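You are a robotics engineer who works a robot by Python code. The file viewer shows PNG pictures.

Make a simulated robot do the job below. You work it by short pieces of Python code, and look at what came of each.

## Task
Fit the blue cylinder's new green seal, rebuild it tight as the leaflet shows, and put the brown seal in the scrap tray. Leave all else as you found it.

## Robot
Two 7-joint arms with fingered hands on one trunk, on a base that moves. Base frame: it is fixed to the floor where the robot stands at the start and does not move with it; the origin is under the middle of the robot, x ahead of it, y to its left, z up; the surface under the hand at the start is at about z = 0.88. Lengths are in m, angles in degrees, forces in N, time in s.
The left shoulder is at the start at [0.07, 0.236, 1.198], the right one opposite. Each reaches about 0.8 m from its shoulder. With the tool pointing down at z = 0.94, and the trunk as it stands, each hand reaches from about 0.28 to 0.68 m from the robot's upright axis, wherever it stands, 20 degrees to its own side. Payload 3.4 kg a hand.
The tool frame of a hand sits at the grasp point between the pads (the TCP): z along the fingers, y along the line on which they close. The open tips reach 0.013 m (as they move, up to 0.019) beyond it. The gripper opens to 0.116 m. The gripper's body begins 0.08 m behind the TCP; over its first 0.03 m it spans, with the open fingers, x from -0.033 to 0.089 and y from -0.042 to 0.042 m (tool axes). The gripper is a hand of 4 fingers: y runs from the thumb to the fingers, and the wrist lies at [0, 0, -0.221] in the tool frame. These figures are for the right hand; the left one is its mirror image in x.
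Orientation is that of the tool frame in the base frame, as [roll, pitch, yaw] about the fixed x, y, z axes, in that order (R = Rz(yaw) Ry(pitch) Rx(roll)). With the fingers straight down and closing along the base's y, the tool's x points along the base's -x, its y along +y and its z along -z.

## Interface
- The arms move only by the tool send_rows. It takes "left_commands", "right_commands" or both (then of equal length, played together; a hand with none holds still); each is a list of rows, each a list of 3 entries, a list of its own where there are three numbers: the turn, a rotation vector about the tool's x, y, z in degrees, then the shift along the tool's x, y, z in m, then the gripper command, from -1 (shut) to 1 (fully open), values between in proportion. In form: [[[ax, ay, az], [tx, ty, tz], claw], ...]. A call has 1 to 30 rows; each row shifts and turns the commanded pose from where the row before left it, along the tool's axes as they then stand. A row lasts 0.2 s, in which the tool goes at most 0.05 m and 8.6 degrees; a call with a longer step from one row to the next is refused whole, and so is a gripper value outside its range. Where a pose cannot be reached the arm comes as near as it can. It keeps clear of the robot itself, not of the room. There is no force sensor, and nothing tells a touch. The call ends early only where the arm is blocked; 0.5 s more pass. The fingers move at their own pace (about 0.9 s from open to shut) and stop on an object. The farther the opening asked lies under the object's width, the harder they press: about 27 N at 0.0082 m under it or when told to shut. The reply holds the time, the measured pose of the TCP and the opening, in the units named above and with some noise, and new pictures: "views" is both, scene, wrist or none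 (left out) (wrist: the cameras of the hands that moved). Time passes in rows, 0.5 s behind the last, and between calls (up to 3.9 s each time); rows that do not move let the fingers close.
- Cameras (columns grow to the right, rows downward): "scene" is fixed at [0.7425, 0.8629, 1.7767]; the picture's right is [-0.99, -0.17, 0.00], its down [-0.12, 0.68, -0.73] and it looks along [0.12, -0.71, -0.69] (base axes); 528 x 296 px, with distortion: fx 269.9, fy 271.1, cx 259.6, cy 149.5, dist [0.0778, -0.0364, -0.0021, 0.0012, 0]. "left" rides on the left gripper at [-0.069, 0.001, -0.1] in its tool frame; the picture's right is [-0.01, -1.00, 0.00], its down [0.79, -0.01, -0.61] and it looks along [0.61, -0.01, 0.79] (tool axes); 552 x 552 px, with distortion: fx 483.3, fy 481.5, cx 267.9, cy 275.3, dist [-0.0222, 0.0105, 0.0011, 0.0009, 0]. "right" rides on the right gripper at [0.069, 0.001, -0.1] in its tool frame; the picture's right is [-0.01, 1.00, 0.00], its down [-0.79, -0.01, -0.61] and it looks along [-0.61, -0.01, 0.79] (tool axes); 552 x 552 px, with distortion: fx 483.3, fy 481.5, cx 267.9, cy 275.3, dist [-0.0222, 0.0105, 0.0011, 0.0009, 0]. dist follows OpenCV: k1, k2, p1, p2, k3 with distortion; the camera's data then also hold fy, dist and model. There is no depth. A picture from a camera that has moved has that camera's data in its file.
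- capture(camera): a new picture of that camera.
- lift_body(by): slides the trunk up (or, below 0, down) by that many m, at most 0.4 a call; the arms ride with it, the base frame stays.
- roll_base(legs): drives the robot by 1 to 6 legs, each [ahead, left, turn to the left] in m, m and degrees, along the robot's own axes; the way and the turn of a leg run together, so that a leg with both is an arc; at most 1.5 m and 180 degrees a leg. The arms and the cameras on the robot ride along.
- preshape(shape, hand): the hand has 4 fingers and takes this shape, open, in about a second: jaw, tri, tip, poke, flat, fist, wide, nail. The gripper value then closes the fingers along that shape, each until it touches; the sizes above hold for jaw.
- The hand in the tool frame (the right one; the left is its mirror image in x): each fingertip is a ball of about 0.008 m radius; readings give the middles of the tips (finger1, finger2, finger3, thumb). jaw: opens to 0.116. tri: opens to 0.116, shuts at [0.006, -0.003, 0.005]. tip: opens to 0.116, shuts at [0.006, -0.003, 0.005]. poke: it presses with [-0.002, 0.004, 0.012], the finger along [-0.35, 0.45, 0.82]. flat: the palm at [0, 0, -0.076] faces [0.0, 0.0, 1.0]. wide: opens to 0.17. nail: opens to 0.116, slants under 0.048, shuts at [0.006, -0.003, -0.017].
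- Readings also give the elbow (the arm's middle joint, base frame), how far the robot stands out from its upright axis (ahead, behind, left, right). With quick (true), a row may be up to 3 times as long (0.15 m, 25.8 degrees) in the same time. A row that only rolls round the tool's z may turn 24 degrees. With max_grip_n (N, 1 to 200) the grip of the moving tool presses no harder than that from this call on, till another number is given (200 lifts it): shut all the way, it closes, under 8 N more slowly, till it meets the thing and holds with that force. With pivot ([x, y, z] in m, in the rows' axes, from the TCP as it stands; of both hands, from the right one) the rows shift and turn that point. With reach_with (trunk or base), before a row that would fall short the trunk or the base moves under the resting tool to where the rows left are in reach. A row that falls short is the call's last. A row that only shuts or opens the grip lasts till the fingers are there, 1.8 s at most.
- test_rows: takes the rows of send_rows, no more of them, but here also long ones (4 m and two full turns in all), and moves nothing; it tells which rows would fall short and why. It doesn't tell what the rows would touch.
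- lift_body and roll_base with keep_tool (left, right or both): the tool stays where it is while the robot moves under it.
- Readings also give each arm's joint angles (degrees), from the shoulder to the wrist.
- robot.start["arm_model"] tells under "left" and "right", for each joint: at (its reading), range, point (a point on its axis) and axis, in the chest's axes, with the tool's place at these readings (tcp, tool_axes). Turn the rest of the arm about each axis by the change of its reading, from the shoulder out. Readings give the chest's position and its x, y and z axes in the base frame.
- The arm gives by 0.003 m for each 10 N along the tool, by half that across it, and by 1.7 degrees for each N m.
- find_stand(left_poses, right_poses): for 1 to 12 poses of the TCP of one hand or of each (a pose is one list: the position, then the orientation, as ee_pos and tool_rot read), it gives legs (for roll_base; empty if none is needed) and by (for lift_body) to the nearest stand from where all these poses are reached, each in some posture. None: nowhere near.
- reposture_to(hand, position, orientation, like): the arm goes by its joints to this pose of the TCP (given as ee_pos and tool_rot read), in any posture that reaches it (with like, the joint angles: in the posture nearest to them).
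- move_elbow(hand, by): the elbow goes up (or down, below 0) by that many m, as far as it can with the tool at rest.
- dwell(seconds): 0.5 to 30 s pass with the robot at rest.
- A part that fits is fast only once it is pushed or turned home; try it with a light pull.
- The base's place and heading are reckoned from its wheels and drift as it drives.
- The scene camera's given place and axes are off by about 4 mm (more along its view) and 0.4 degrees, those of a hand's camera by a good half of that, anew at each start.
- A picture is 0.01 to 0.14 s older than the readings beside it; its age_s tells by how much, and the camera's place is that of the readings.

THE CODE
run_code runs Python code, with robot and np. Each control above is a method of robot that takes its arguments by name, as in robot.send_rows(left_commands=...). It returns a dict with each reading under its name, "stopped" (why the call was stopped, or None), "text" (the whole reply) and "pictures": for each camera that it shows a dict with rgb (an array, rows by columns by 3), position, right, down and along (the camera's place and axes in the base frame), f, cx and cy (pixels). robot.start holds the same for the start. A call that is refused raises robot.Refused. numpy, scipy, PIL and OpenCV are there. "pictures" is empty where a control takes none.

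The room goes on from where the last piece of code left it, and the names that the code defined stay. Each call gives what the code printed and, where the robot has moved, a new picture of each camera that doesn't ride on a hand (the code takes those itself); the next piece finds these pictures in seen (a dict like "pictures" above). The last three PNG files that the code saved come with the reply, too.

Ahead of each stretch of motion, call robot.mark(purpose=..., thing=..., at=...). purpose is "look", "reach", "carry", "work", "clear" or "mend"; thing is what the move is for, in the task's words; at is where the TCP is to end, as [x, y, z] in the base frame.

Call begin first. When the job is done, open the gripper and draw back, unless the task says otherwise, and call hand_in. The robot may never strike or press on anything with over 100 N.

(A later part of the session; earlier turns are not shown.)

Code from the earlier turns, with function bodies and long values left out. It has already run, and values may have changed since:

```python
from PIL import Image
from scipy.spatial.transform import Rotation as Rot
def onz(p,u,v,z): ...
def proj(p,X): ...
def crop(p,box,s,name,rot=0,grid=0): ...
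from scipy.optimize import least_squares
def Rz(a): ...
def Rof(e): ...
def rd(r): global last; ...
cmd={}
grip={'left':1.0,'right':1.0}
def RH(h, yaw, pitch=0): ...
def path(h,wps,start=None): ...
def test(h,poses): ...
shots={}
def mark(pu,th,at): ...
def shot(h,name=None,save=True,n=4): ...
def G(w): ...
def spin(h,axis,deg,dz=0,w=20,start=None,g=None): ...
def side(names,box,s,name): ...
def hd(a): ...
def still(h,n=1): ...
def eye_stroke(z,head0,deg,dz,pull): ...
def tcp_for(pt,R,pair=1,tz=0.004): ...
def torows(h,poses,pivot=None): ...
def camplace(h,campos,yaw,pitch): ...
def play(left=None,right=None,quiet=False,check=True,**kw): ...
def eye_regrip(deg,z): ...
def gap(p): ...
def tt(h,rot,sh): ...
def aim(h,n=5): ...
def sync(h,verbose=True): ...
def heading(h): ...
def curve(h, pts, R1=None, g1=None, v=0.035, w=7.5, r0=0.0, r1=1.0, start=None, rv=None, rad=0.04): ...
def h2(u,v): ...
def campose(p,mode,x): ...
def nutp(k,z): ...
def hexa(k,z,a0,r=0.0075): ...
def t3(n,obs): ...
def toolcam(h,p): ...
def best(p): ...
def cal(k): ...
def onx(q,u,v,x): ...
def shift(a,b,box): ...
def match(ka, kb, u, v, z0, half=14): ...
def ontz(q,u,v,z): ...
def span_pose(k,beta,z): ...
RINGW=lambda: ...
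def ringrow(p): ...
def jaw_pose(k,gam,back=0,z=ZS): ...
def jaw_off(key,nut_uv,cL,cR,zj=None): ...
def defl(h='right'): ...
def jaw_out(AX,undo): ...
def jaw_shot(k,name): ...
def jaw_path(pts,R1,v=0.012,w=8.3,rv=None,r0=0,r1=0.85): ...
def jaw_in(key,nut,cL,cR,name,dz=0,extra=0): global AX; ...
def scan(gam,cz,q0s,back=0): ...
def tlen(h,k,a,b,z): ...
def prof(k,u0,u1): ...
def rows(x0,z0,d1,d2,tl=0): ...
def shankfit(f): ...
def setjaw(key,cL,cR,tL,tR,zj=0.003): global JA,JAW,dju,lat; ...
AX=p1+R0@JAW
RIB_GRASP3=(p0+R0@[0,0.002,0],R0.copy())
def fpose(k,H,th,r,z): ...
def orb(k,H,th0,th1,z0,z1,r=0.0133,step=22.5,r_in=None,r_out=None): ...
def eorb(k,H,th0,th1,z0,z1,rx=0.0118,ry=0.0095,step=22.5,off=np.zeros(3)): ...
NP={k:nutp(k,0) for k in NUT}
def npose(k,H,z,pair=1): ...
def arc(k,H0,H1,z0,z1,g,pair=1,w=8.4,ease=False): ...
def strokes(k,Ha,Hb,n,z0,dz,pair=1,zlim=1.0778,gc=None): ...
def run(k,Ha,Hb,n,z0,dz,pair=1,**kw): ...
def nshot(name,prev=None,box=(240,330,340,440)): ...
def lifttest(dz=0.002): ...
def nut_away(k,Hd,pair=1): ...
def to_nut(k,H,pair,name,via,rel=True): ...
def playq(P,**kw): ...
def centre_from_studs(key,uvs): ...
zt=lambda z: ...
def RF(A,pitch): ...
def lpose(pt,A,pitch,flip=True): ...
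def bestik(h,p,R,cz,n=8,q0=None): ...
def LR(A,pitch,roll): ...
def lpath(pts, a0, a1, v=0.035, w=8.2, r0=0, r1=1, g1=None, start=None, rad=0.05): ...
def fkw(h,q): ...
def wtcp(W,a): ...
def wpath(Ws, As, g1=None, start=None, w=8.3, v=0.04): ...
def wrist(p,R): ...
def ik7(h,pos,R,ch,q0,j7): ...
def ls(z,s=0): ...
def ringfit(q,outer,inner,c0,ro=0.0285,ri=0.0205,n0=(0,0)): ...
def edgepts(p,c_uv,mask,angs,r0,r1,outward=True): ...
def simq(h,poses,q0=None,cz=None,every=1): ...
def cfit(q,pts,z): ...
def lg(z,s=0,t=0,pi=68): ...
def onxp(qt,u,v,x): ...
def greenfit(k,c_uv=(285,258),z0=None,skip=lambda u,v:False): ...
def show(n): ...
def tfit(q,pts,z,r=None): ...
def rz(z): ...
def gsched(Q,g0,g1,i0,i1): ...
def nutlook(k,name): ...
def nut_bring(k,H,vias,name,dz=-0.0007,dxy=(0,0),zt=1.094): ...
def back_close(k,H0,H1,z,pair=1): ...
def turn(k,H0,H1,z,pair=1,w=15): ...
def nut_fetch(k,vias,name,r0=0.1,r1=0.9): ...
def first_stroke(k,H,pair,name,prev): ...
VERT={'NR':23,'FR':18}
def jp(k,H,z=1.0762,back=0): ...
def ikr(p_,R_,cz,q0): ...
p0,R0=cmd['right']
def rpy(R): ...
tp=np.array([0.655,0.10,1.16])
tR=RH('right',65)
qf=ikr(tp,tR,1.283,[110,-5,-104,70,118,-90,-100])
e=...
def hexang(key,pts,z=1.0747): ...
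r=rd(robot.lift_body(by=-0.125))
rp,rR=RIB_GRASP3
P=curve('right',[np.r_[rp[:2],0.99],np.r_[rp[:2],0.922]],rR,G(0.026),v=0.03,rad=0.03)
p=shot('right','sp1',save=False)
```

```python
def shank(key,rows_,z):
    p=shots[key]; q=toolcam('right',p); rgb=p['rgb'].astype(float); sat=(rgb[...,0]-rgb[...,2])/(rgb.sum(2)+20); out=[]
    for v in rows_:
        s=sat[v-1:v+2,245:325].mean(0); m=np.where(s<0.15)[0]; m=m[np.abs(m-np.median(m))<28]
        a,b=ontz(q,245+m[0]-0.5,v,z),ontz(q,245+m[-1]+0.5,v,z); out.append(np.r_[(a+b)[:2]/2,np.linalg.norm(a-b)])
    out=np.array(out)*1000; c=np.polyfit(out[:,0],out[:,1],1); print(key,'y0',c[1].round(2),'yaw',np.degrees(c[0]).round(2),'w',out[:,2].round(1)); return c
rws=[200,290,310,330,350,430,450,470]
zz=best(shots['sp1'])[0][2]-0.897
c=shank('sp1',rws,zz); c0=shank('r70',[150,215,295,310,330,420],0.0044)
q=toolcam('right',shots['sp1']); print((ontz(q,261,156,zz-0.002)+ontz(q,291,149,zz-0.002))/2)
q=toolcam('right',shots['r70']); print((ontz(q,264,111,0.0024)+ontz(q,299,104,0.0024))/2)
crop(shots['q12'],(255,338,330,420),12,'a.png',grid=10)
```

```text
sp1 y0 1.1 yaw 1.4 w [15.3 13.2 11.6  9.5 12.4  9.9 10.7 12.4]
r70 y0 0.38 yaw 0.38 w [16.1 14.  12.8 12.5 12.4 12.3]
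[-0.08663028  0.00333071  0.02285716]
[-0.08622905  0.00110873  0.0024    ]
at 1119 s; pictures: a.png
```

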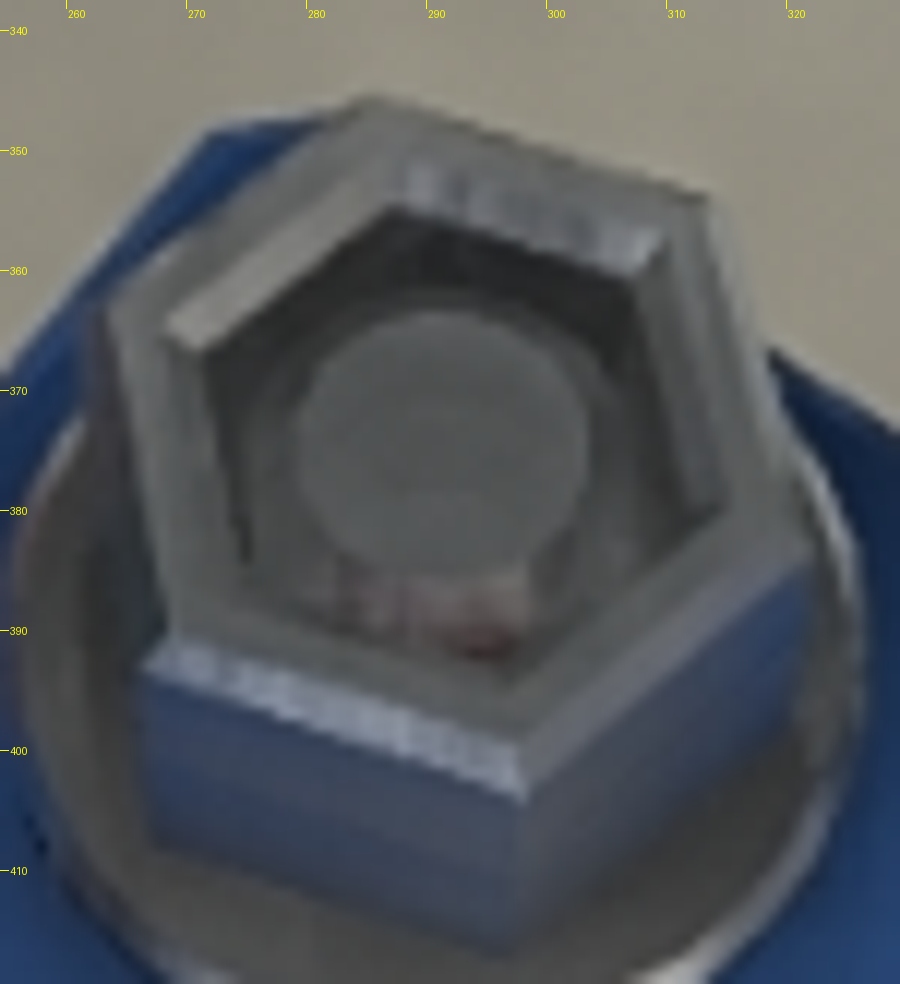

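```python
print('FL',hexang('q12',[(285.5,345.5),(313,353.7),(318.5,381),(297.8,399.3),(268.7,390),(264,363)]))
q=toolcam('right',shots['sp1']); X=np.array([ontz(q,u,v,zz) for u,v in ((285,200),(285,260),(285,380),(284,470),(282.5,540))])*1000; print(X.round(1)); c=np.polyfit(X[:,0],X[:,1],1); print(c[1],np.degrees(c[0]))
p0,R0=cmd['right']
R1=R0@Rz(np.degrees(c[0])*0.8); p1=p0+R0@[-0.001,c[1]/1000-0.0003,0]; p1[2]=0.9007
play(right=path('right',[dict(p=p1,R=R1,g=G(0.022),v=0.008)])); sync('right',False); defl()
p=shot('right','sp2',save=False); p['aim']=cmd['right']; side(['r70','sp2'],(200,70,370,552),2,'a.png')
```

```text
FL (np.float64(20.6), array([ 0.7446, -0.1895]), np.float64(6.7), np.float64(0.21))
[[-62.1   0.1  24.9]
 [-34.    0.4  24.9]
 [  8.8   0.9  24.9]
 [ 32.9   1.4  24.9]
 [ 48.5   1.8  24.9]]
0.932446202484684 0.8483764282074903
right pos [0.6674 0.1654 0.9002] err mm [ 0.  -0.2 -0.5] deg [-0.1 -0.1  0.2] w 0.0214 q [97.9, -20.9, -106.7, 60.5, 106.0, -76.9, -103.3] t 1120.2
  tool-frame err mm [-0.   0.2  0.6] deg [ 0.1  0.1 -0.2] tips y [19.3, 19.7, -18.8, -19.9] z [5.0, 4.8, 5.6, 5.2]
at 1120 s; pictures: scene, a.png
```

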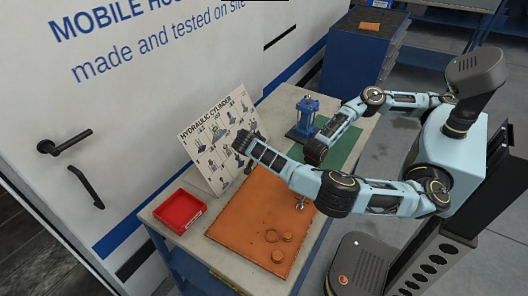

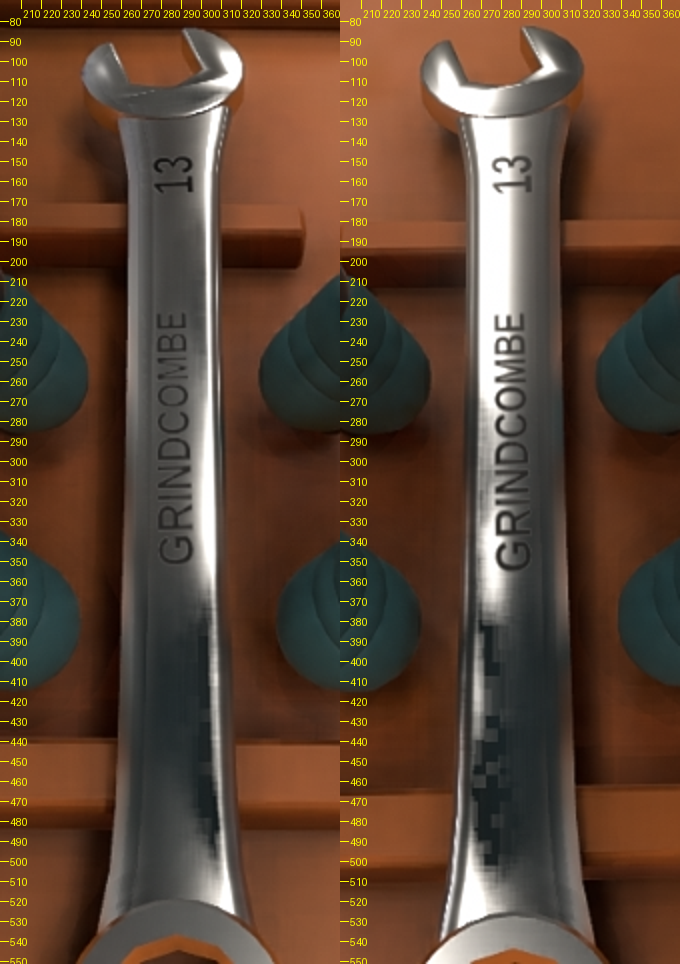

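```python
p1=cmd['right'][0]+[0,0,0.0005]; R1=cmd['right'][1]
play(right=[(p1,R1,grip['right']),(p1,R1,-1)],max_grip_n=6); defl()
p=shot('right','sp3',save=False); p['aim']=cmd['right']; side(['r71','sp3'],(200,70,370,552),2,'a.png')
RIB_GRASP4=(p1.copy(),R1.copy())
```

```text
right pos [0.6675 0.165  0.8999] err mm [-0.1 -0.3 -1.3] deg [-0.1  0.   0.2] w 0.006 q [97.9, -20.8, -106.7, 60.5, 106.0, -76.9, -103.3] t 1121.8
  tool-frame err mm [ 0.3 -0.   1.3] deg [ 0.   0.1 -0.2] tips y [5.9, 5.6, -6.2, -7.1] z [1.3, 2.3, 1.9, 2.8]
at 1122 s; pictures: scene, a.png
```

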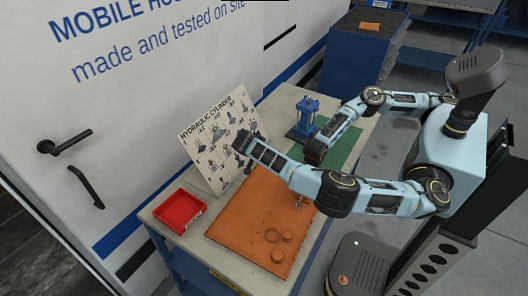

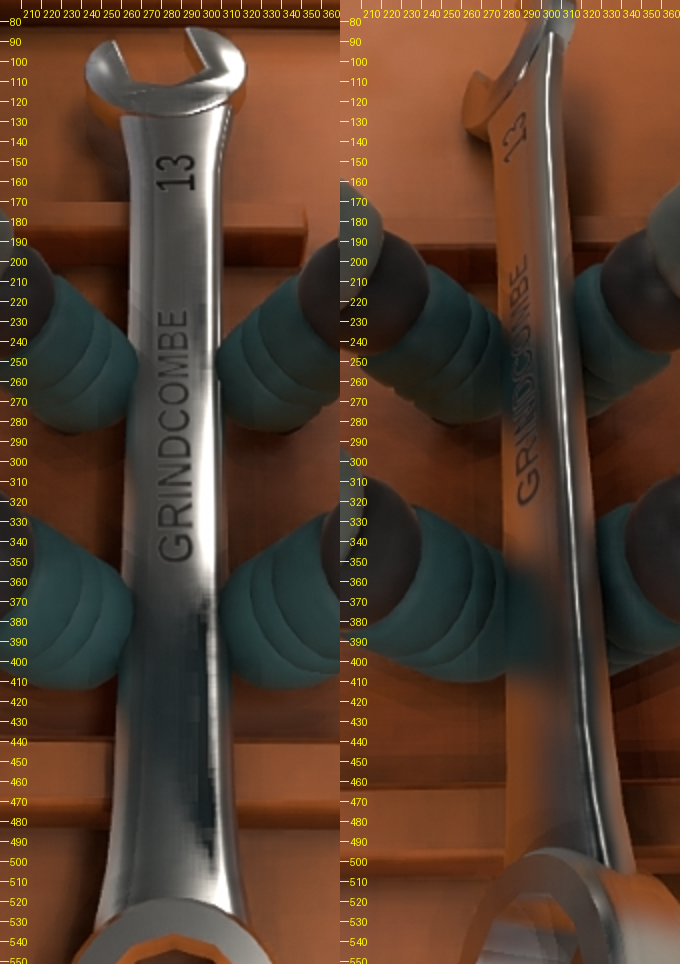

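```python
p0,R0=cmd['right']; mark('mend','spanner',p0+[0,0,0.001])
P=[(p0,R0,G(w)) for w in (0.005,0.010,0.016,0.023)]+[(p0+[0,0,0.0008],R0,G(0.030))]
play(right=P,max_grip_n=6); sync('right',False); defl()
p=shot('right','sp4',save=False); p['aim']=cmd['right']; side(['r70','sp4'],(190,70,380,552),2,'a.png')
```

```text
right pos [0.6672 0.167  0.9018] err mm [-0.4  1.7 -0.2] deg [-0.1  0.   0.2] w 0.0272 q [98.0, -20.8, -106.5, 60.7, 106.1, -77.0, -103.2] t 1124.0
  tool-frame err mm [-1.3  0.7  0. ] deg [ 0.   0.1 -0.2] tips y [23.4, 23.3, -23.3, -23.0] z [5.2, 4.5, 4.5, 5.3]
at 1124 s; pictures: scene, a.png
```

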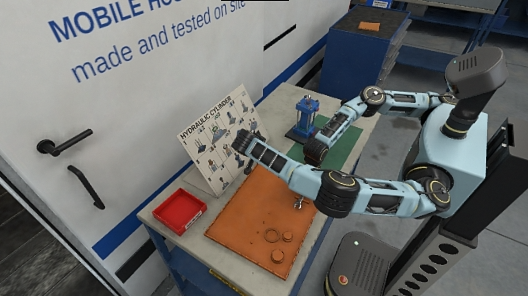

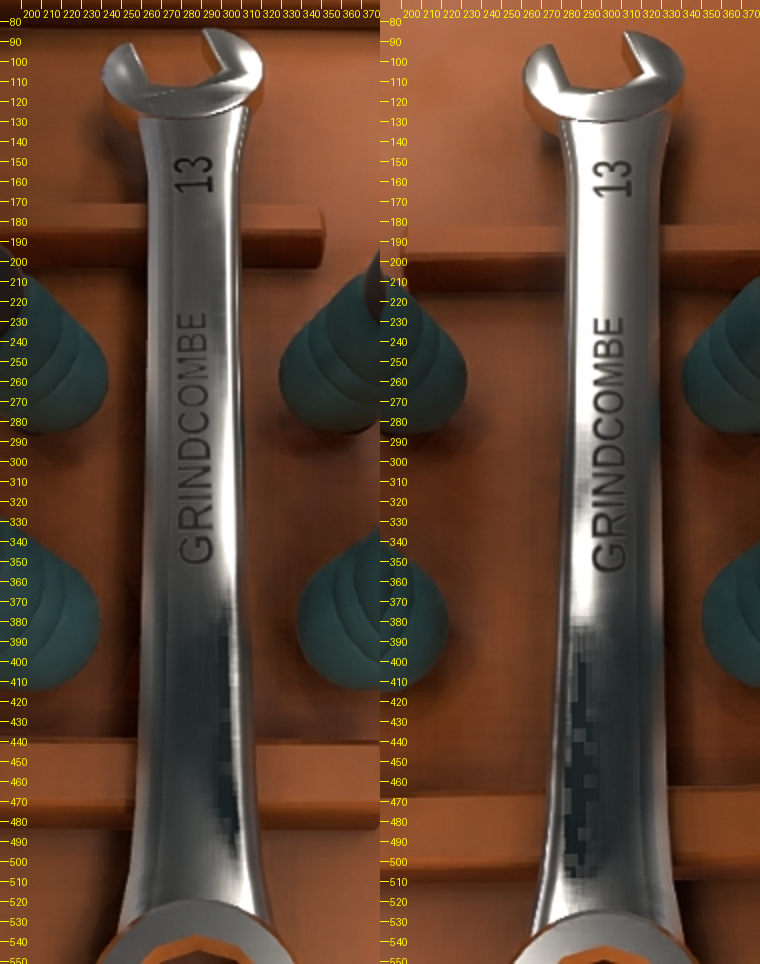

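```python
q=toolcam('right',shots['sp4']); X=np.array([ontz(q,u,v,0.0044) for u,v in ((307,190),(306,260),(305,380),(304,470))])*1000; c=np.polyfit(X[:,0],X[:,1],1); print(c[1],np.degrees(c[0]))
q=toolcam('right',shots['r70']); X=np.array([ontz(q,u,v,0.0044) for u,v in ((286.5,190),(286.5,260),(287.5,380),(288,470))])*1000; c0=np.polyfit(X[:,0],X[:,1],1); print(c0[1],np.degrees(c0[0]))
p0,R0=cmd['right']; R1=R0@Rz(np.degrees(c[0]-c0[0])); p1=p0+R0@[0,(c[1]-c0[1])/1000,0]
mark('reach','spanner',p1)
play(right=path('right',[dict(p=p1,R=R1,g=G(0.019),n=2)])); sync('right',False); defl()
p=shot('right','sp5',save=False); p['aim']=cmd['right']; side(['r70','sp5'],(190,70,380,552),2,'a.png')
```

```text
-4.407941949368808 2.5673888122515445
0.31114985278439794 0.47879255638836915
right pos [0.6714 0.1655 0.9034] err mm [-0.5  1.5  1.6] deg [-0.2  0.1  0.2] w 0.0191 q [97.7, -21.3, -106.5, 58.8, 106.2, -77.6, -102.4] t 1125.0
  tool-frame err mm [-1.   1.2 -1.9] deg [ 0.   0.2 -0.1] tips y [14.1, 13.7, -13.6, -14.4] z [2.3, 3.0, 3.0, 2.1]
at 1125 s; pictures: scene, a.png
```

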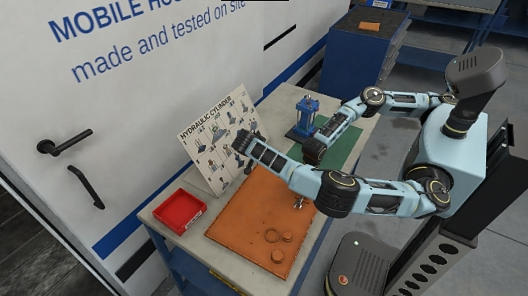

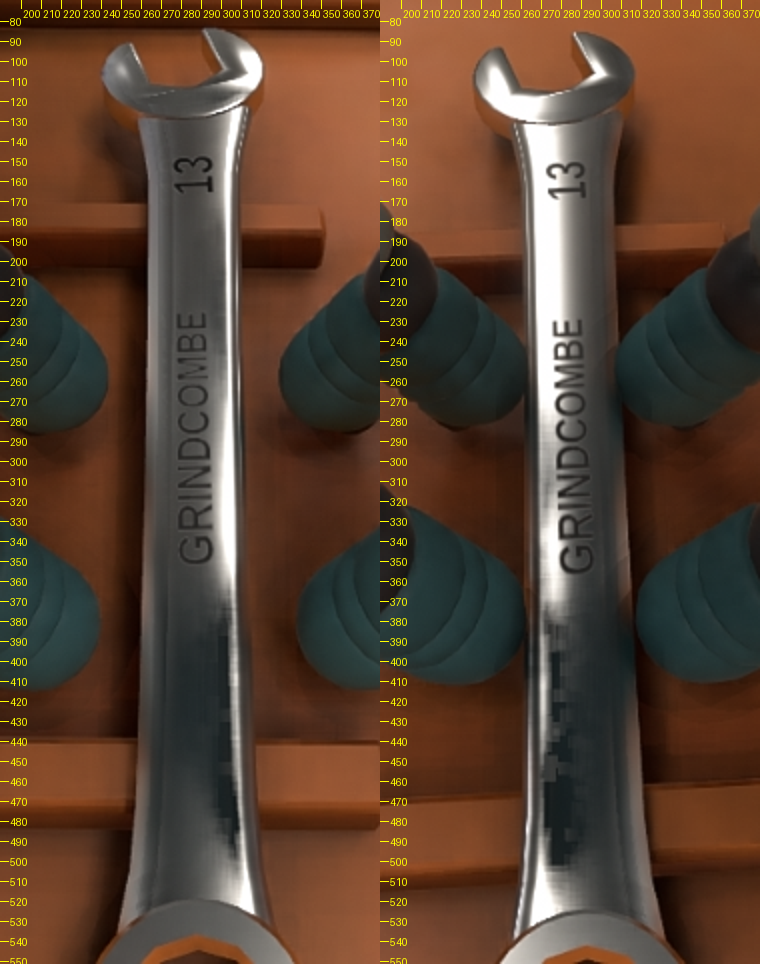

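```python
def sprows(key):
    g=shots[key]['rgb'].astype(float); sat=(g[...,0]-g[...,2])/(g.sum(2)+20); return sat
p0,R0=cmd['right']; R1=R0@Rz(-1.1); p1=p0+[0,0,-0.0007]
play(right=[(p1,R1,grip['right'])]); sync('right',False); defl()
p=shot('right','sp6',save=False); p['aim']=cmd['right']; side(['r71','sp6'],(190,70,380,552),2,'a.png')
side(['r70','r71','r101','sp2','sp6'],(255,75,320,135),6,'b.png'); side(['r70','r71','r101','sp2','sp6'],(255,500,320,552),6,'c.png')
```

```text
right pos [0.6717 0.165  0.9011] err mm [-0.4  0.9  0.3] deg [-0.3  0.   0. ] w 0.0183 q [97.6, -21.2, -106.5, 58.9, 106.1, -77.6, -103.4] t 1125.7
  tool-frame err mm [-1.1  0.5 -0. ] deg [ 0.1  0.3 -0. ] tips y [17.1, 17.8, -17.8, -16.9] z [4.7, 5.1, 3.6, 5.1]
at 1126 s; pictures: scene, a.png, b.png, c.png
```

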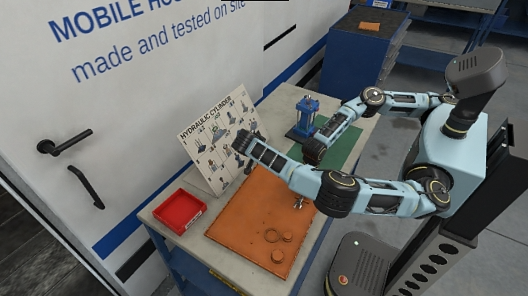

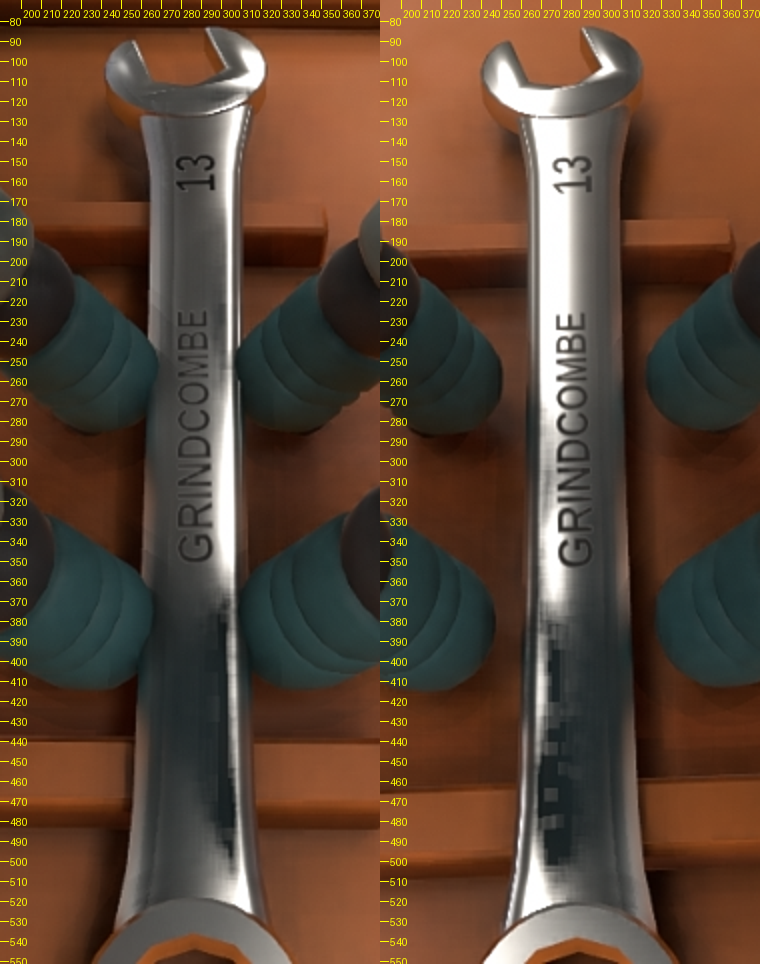

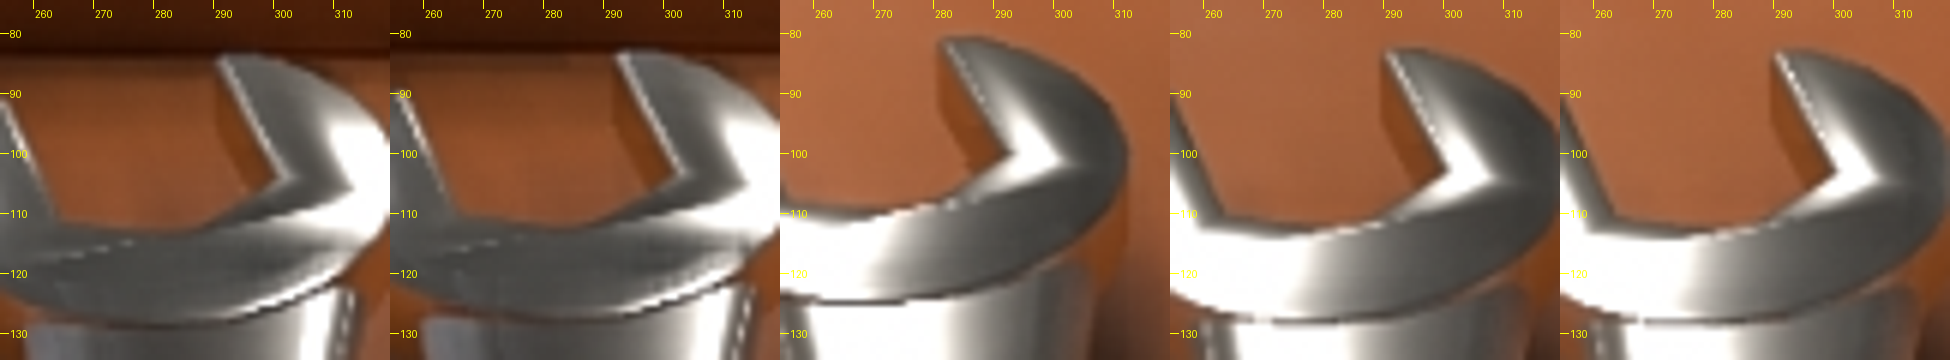

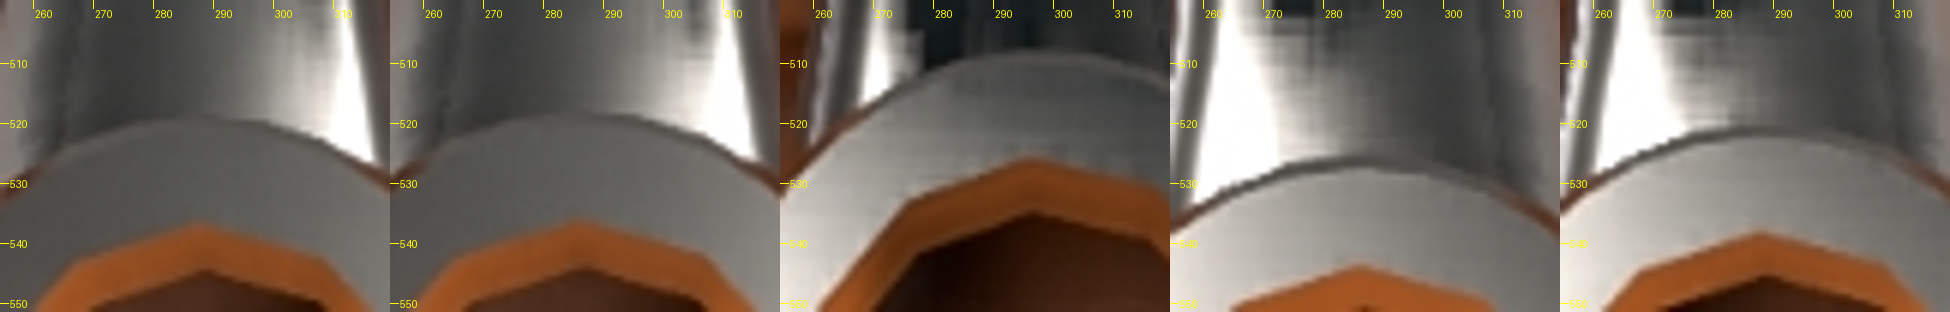

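```python
p1,R1=cmd['right']; p1=p1+[0,0,0.0004]
play(right=[(p1,R1,grip['right']),(p1,R1,G(0.0155)),(p1,R1,-1.0),(p1,R1,-1.0)],max_grip_n=6); defl()
p=shot('right','sp7',save=False); p['aim']=cmd['right']; side(['r71','sp7'],(190,70,380,552),2,'a.png')
RIB_GRASP4=(p1.copy(),R1.copy())
```

```text
right pos [0.6718 0.1649 0.9012] err mm [-0.   1.2 -0.3] deg [-0.3  0.   0. ] w 0.0087 q [97.6, -21.2, -106.5, 58.9, 106.1, -77.6, -103.4] t 1126.8
  tool-frame err mm [-1.1  0.4  0.3] deg [ 0.1  0.3 -0. ] tips y [11.5, 12.8, -13.3, -11.7] z [4.4, 5.1, 5.1, 4.8]
at 1127 s; pictures: scene, a.png
```

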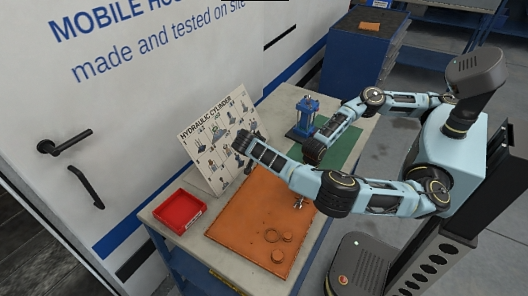

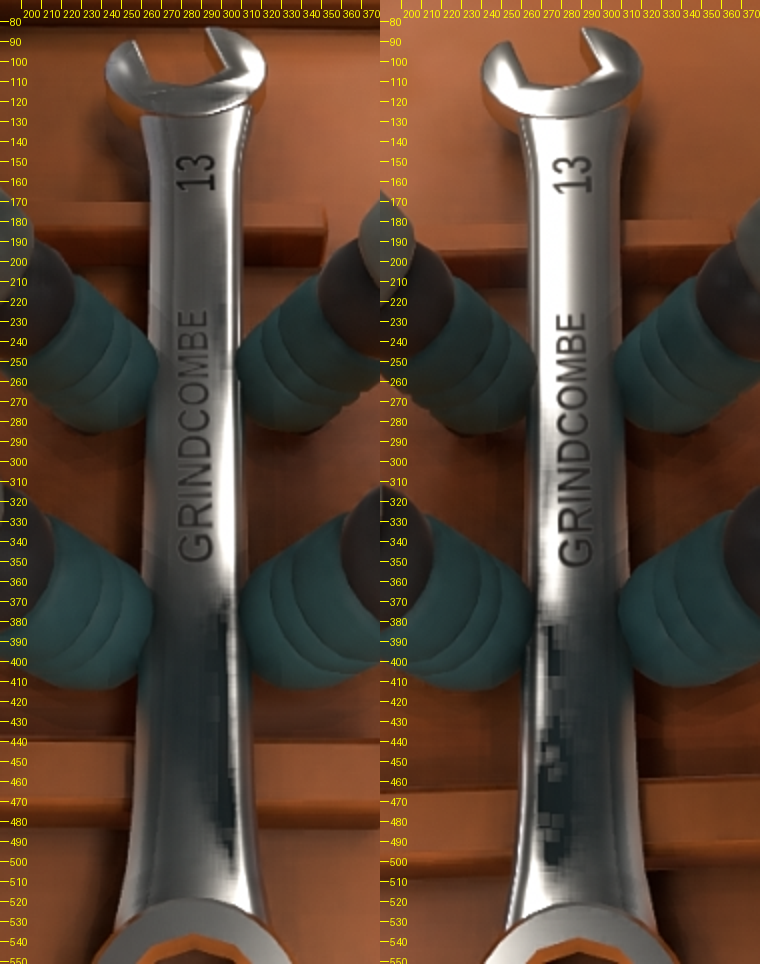

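```python
crop(shots['sp7'],(235,75,325,135),14,'a.png',grid=5)
VERT.update(NR=23.3,FR=17.3,NL=19.6,FL=20.6)
```

```text
at 1127 s; pictures: a.png
```

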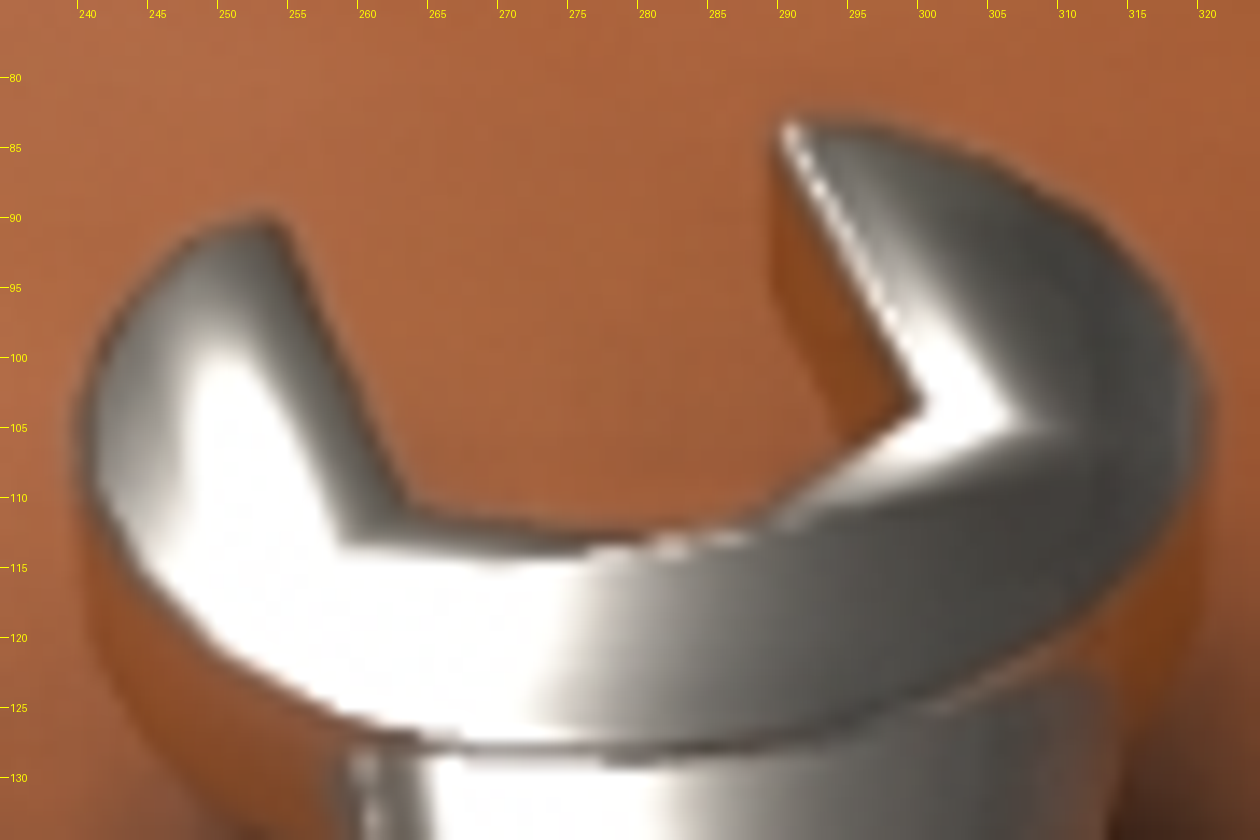

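```python
j,a1,a2=setjaw('sp7',(263.3,110.3),(300.5,103.3),(254.5,90),(290.3,83.3))
JA=15.5; dju=np.array([-np.cos(np.radians(JA)),np.sin(np.radians(JA)),0]); lat=np.array([dju[1],-dju[0],0]); JAW=(j+0.00375*dju)*[1,1,0]; print(JAW)
def Hof(k,g0): 
    gam=g0+((VERT[k]-g0+30)%60-30); return gam-180-JA
HS_={'FR':Hof('FR',258),'NL':Hof('NL',200),'NR':Hof('NR',203),'FL':Hof('FL',141)}; print(HS_)
def jw(k,H,back=0,z=1.0762): p_,R_=jp(k,H,z,back); return p_+R_@JAW
p0,R0=cmd['right']; H=HS_['FR']
e=jw('FR',H,0.017)
pts=[p0+R0@JAW+[0,0,0.10],np.array([0.655,0.02,1.10]),np.array([0.635,-0.20,1.095]),e+0.025*hd(H+180+JA)+[0,0,0.006],e]
P0=[(p0+[0,0,0.003],R0,-1),(p0+[0,0,0.010],R0,-1)]
Q=curve('right',pts,RH('right',H),v=0.035,w=8.3,start=(P0[-1][0]+R0@JAW,R0,-1),rad=0.04,r0=0.2,r1=0.8)
PS=P0+[(p_-R_@JAW,R_,g_) for p_,R_,g_ in Q]; print(len(PS)); test('right',PS)
for p_,R_,g_ in PS[::2]: print(p_.round(3),(p_+R_@JAW).round(3))
seq=[PS[8],PS[-1]]
for k in ('FR','NL','NR','FL'):
    for d in (0,-25,-50): seq.append((*jp(k,HS_[k]+d),-1))
test('right',seq)
```

```text
jaw angle 15.0 17.4 width 0.0141 centre [-0.0911  0.0021  0.003 ]
[-0.09116617  0.00195586  0.        ]
{'FR': 61.80000000000001, 'NL': 4.099999999999994, 'NR': 7.800000000000011, 'FL': -54.900000000000006}
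24
every row is in reach
right fingertips at the last pose, as now bent (base frame): [[0.653, -0.35, 1.071], [0.67, -0.316, 1.071], [0.693, -0.328, 1.071], [0.675, -0.361, 1.071]]
[0.672 0.164 0.904] [0.702 0.25  0.904]
[0.672 0.164 0.922] [0.702 0.25  0.922]
[0.671 0.162 0.979] [0.701 0.248 0.979]
[0.662 0.115 1.022] [0.692 0.201 1.022]
[0.648 0.055 1.048] [0.679 0.14  1.048]
[ 0.633 -0.006  1.075] [0.667 0.079 1.075]
[ 0.62  -0.067  1.096] [0.656 0.016 1.096]
[ 0.611 -0.134  1.098] [ 0.649 -0.051  1.098]
[ 0.603 -0.2    1.097] [ 0.642 -0.118  1.097]
[ 0.598 -0.266  1.095] [ 0.64  -0.185  1.095]
[ 0.631 -0.323  1.088] [ 0.673 -0.242  1.088]
[ 0.67  -0.348  1.079] [ 0.712 -0.267  1.079]
every row is in reach
right fingertips at the last pose, as now bent (base frame): [[0.782, -0.086, 1.071], [0.773, -0.123, 1.071], [0.748, -0.116, 1.071], [0.758, -0.08, 1.071]]
at 1127 s; pictures: scene
```

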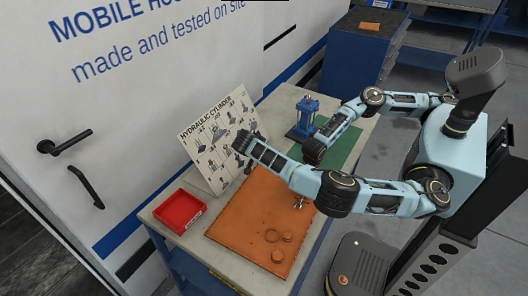

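```python
def jshot(k,name,prev=None):
    sync('right',False); p=shot('right',name,save=False); p['aim']=cmd['right']
    side(([prev] if prev else [])+[name],(232,55,328,135),10,'a.png')
    print('pred nut',proj(cal(name),NP[k]+[0,0,1.0747]).round(1),'H',round(heading('right'),1))
mark('carry','spanner',jp('FR',H)[0])
play(right=PS); defl(); jshot('FR','j1')
```

```text
right pos [ 0.6719 -0.3406  1.0774] err mm [-0.6 -1.8  1.2] deg [ 0.1 -0.  -0.1] w 0.0094 q [110.3, 35.1, -100.4, 55.0, 102.7, -100.5, -153.0] t 1132.2
  tool-frame err mm [ 1.8 -0.3 -1.2] deg [ 0.  -0.1  0.1] tips y [11.5, 12.0, -13.5, -11.9] z [4.4, 3.7, 4.6, 4.4]
pred nut [[267.1  72.4]] H 61.8
at 1132 s; pictures: scene, a.png
```

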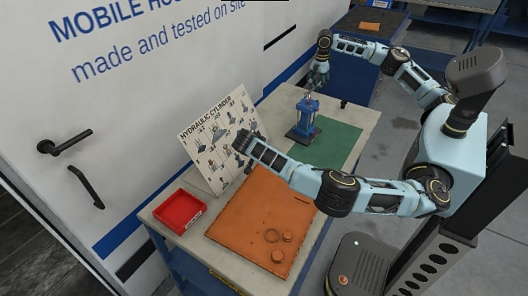

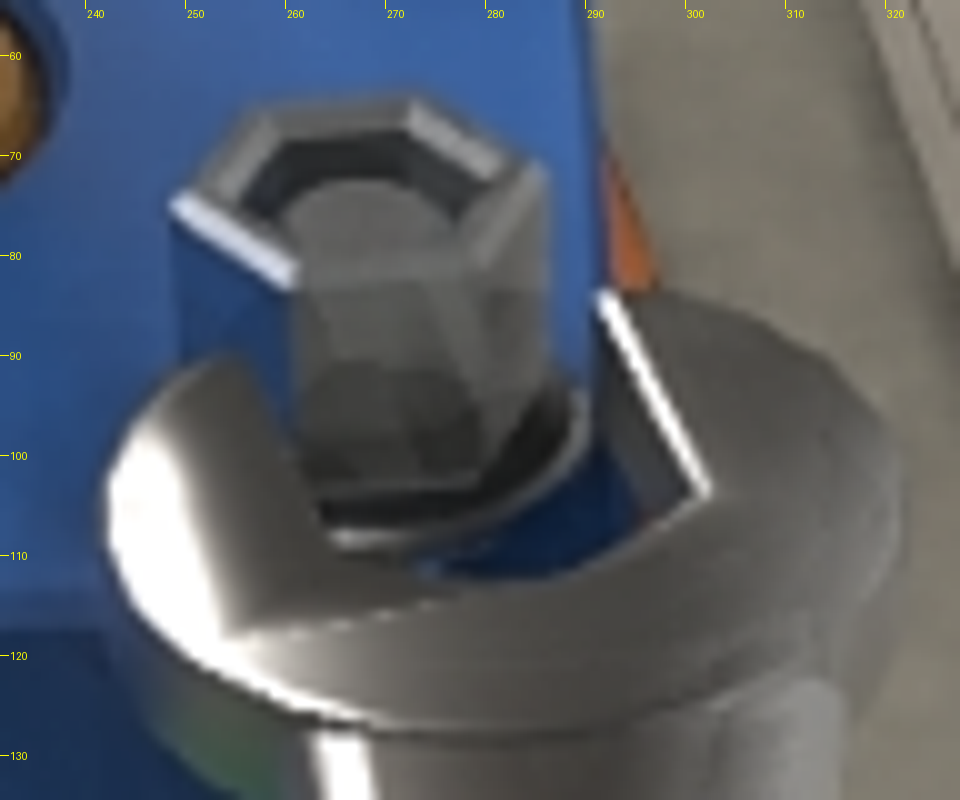

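```python
print(hexang('j1',[(256,65.3),(272.7,64.2),(285,70.7),(278.5,80.3),(261,82),(249.5,74)]))
mark('work','nut',jp('FR',H)[0])
jaw_in('j1',(267.1,72.7),(264.5,110.3),(302,103.3),'j2',dz=-0.0006)
side(['j2'],(232,70,328,135),10,'a.png'); print(AX,NP['FR'])
```

```text
(np.float64(41.6), array([ 0.7175, -0.2412]), np.float64(6.8), np.float64(0.38))
nut-jaw along 17.7 left 0.35 jaw [-0.0912  0.0015  0.003 ]
  tool-frame err mm [ 6.4 -0.4  1.6] deg [-0.   0.1  0.4] tips y [11.5, 11.2, -13.7, -11.9] z [4.4, 4.1, 4.9, 3.7]
[ 0.71765714 -0.24116064  1.075375  ] [ 0.71759532 -0.24098763  0.        ]
at 1134 s; pictures: scene, a.png
```

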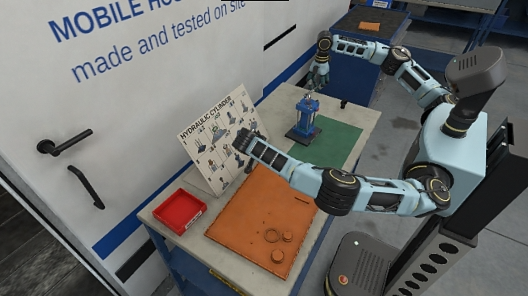

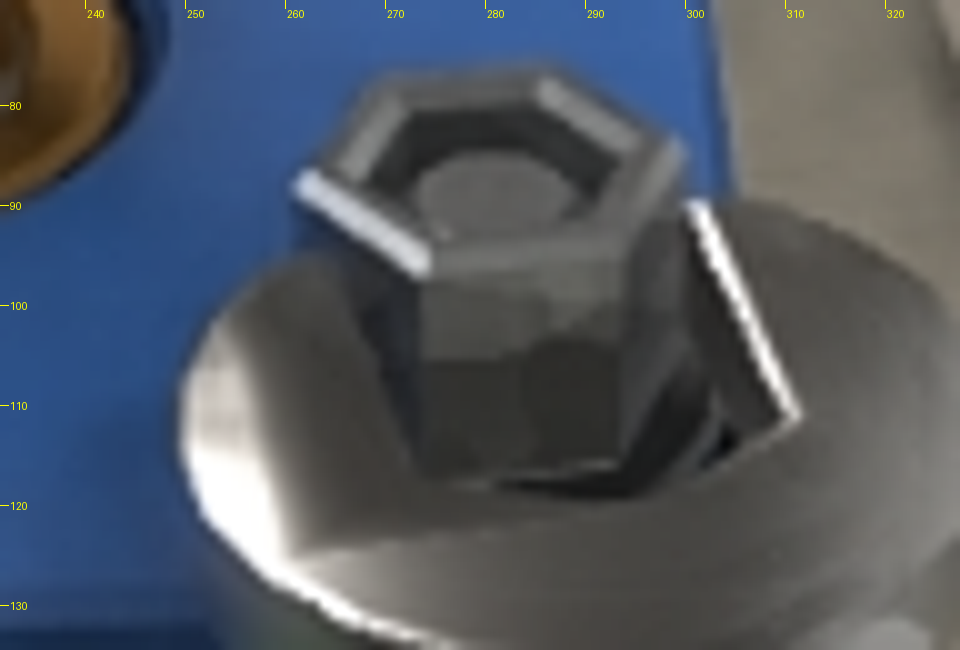

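```python
p0,R0=cmd['right']; p1=p0-R0@dju*0.018; mark('mend','nut',p1)
play(right=path('right',[dict(p=p1,n=3,ease=False)])); defl(); jshot('FR','j3','j1')
p=shot('left','j3l',save=False); p['aim']=cmd['left']; Image.fromarray(p['rgb']).save('b.png')
```

```text
right pos [ 0.6732 -0.3384  1.0754] err mm [1.2 1.4 0. ] deg [ 0.1 -0.  -0.1] w 0.0095 q [111.1, 35.0, -101.9, 55.1, 103.9, -100.0, -153.1] t 1135.3
  tool-frame err mm [-1.8 -0.4 -0. ] deg [ 0.  -0.1  0.1] tips y [11.5, 12.3, -14.2, -12.1] z [4.4, 3.3, 4.0, 4.4]
pred nut [[267.7  70.9]] H 61.8
at 1135 s; pictures: scene, a.png, b.png
```

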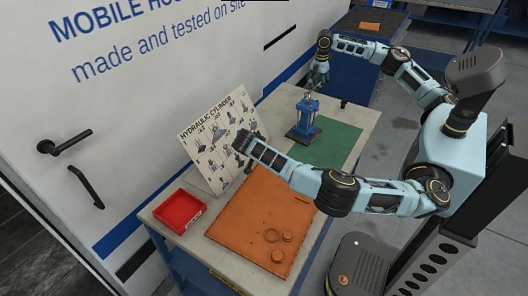

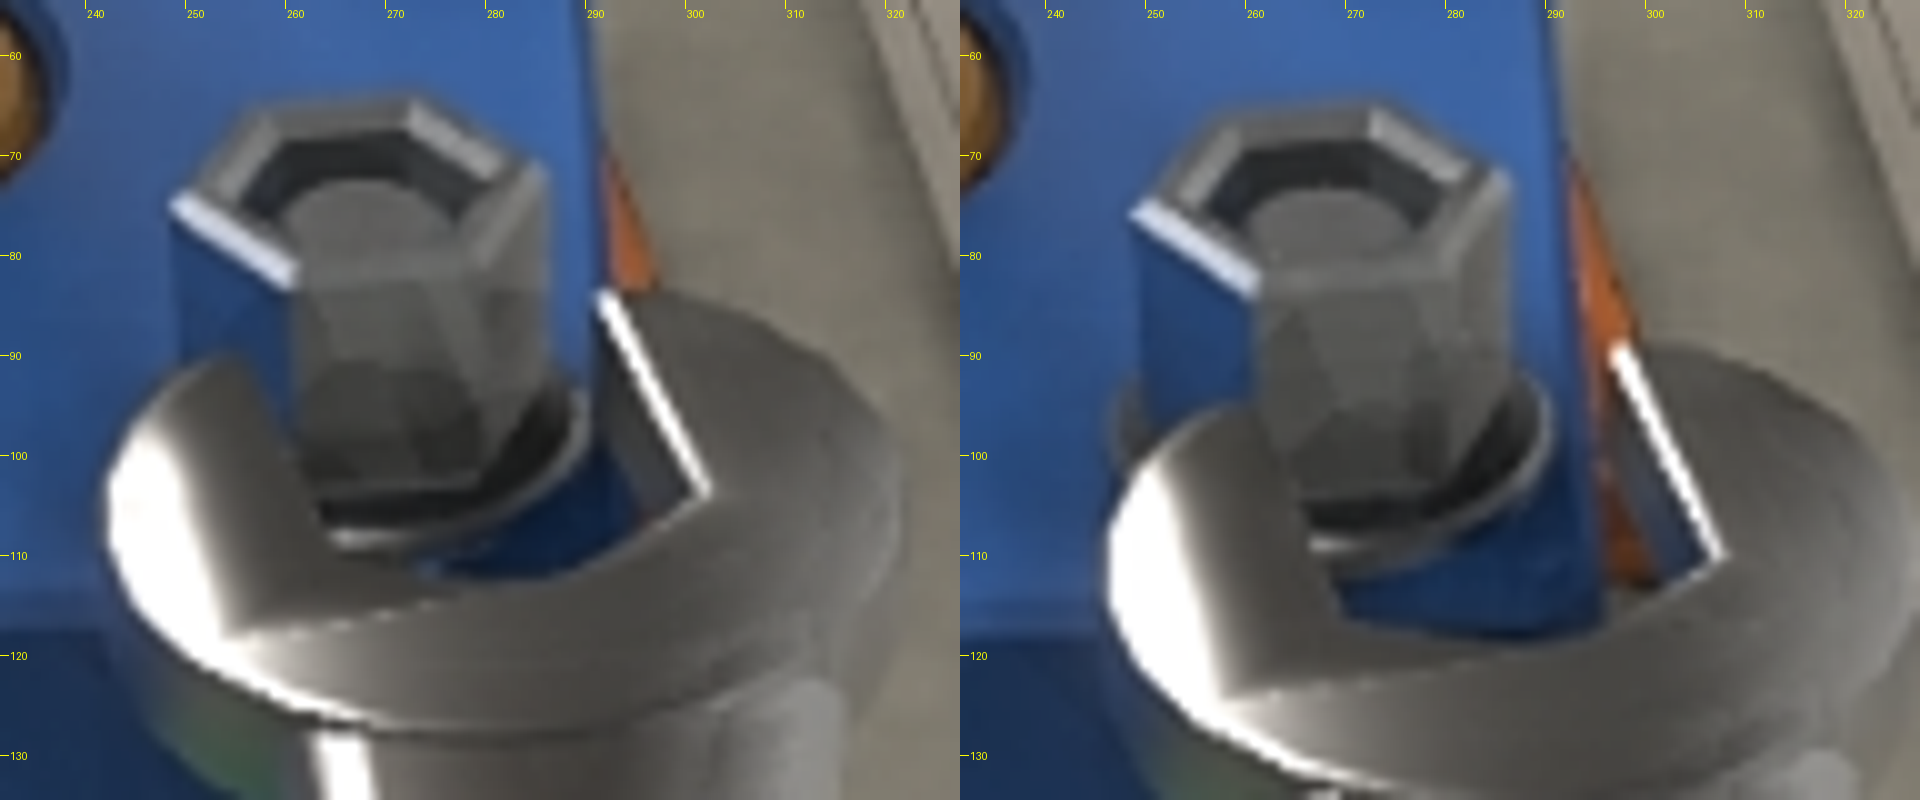

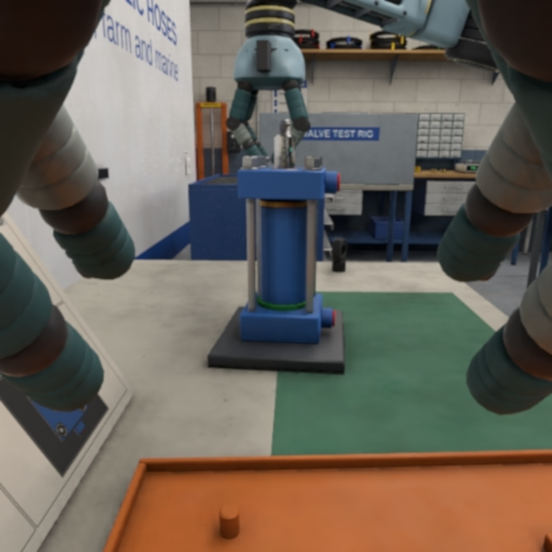

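```python
side(['sp7','j1','j3'],(220,70,360,552),3,'a.png')
print(hexang('j3',[(256.5,65.8),(273.5,64.6),(285.5,71.3),(279,81),(261.5,82.3),(249.7,74.8)]))
```

```text
(np.float64(41.5), array([ 0.7168, -0.2424]), np.float64(6.8), np.float64(0.26))
at 1135 s; pictures: a.png
```

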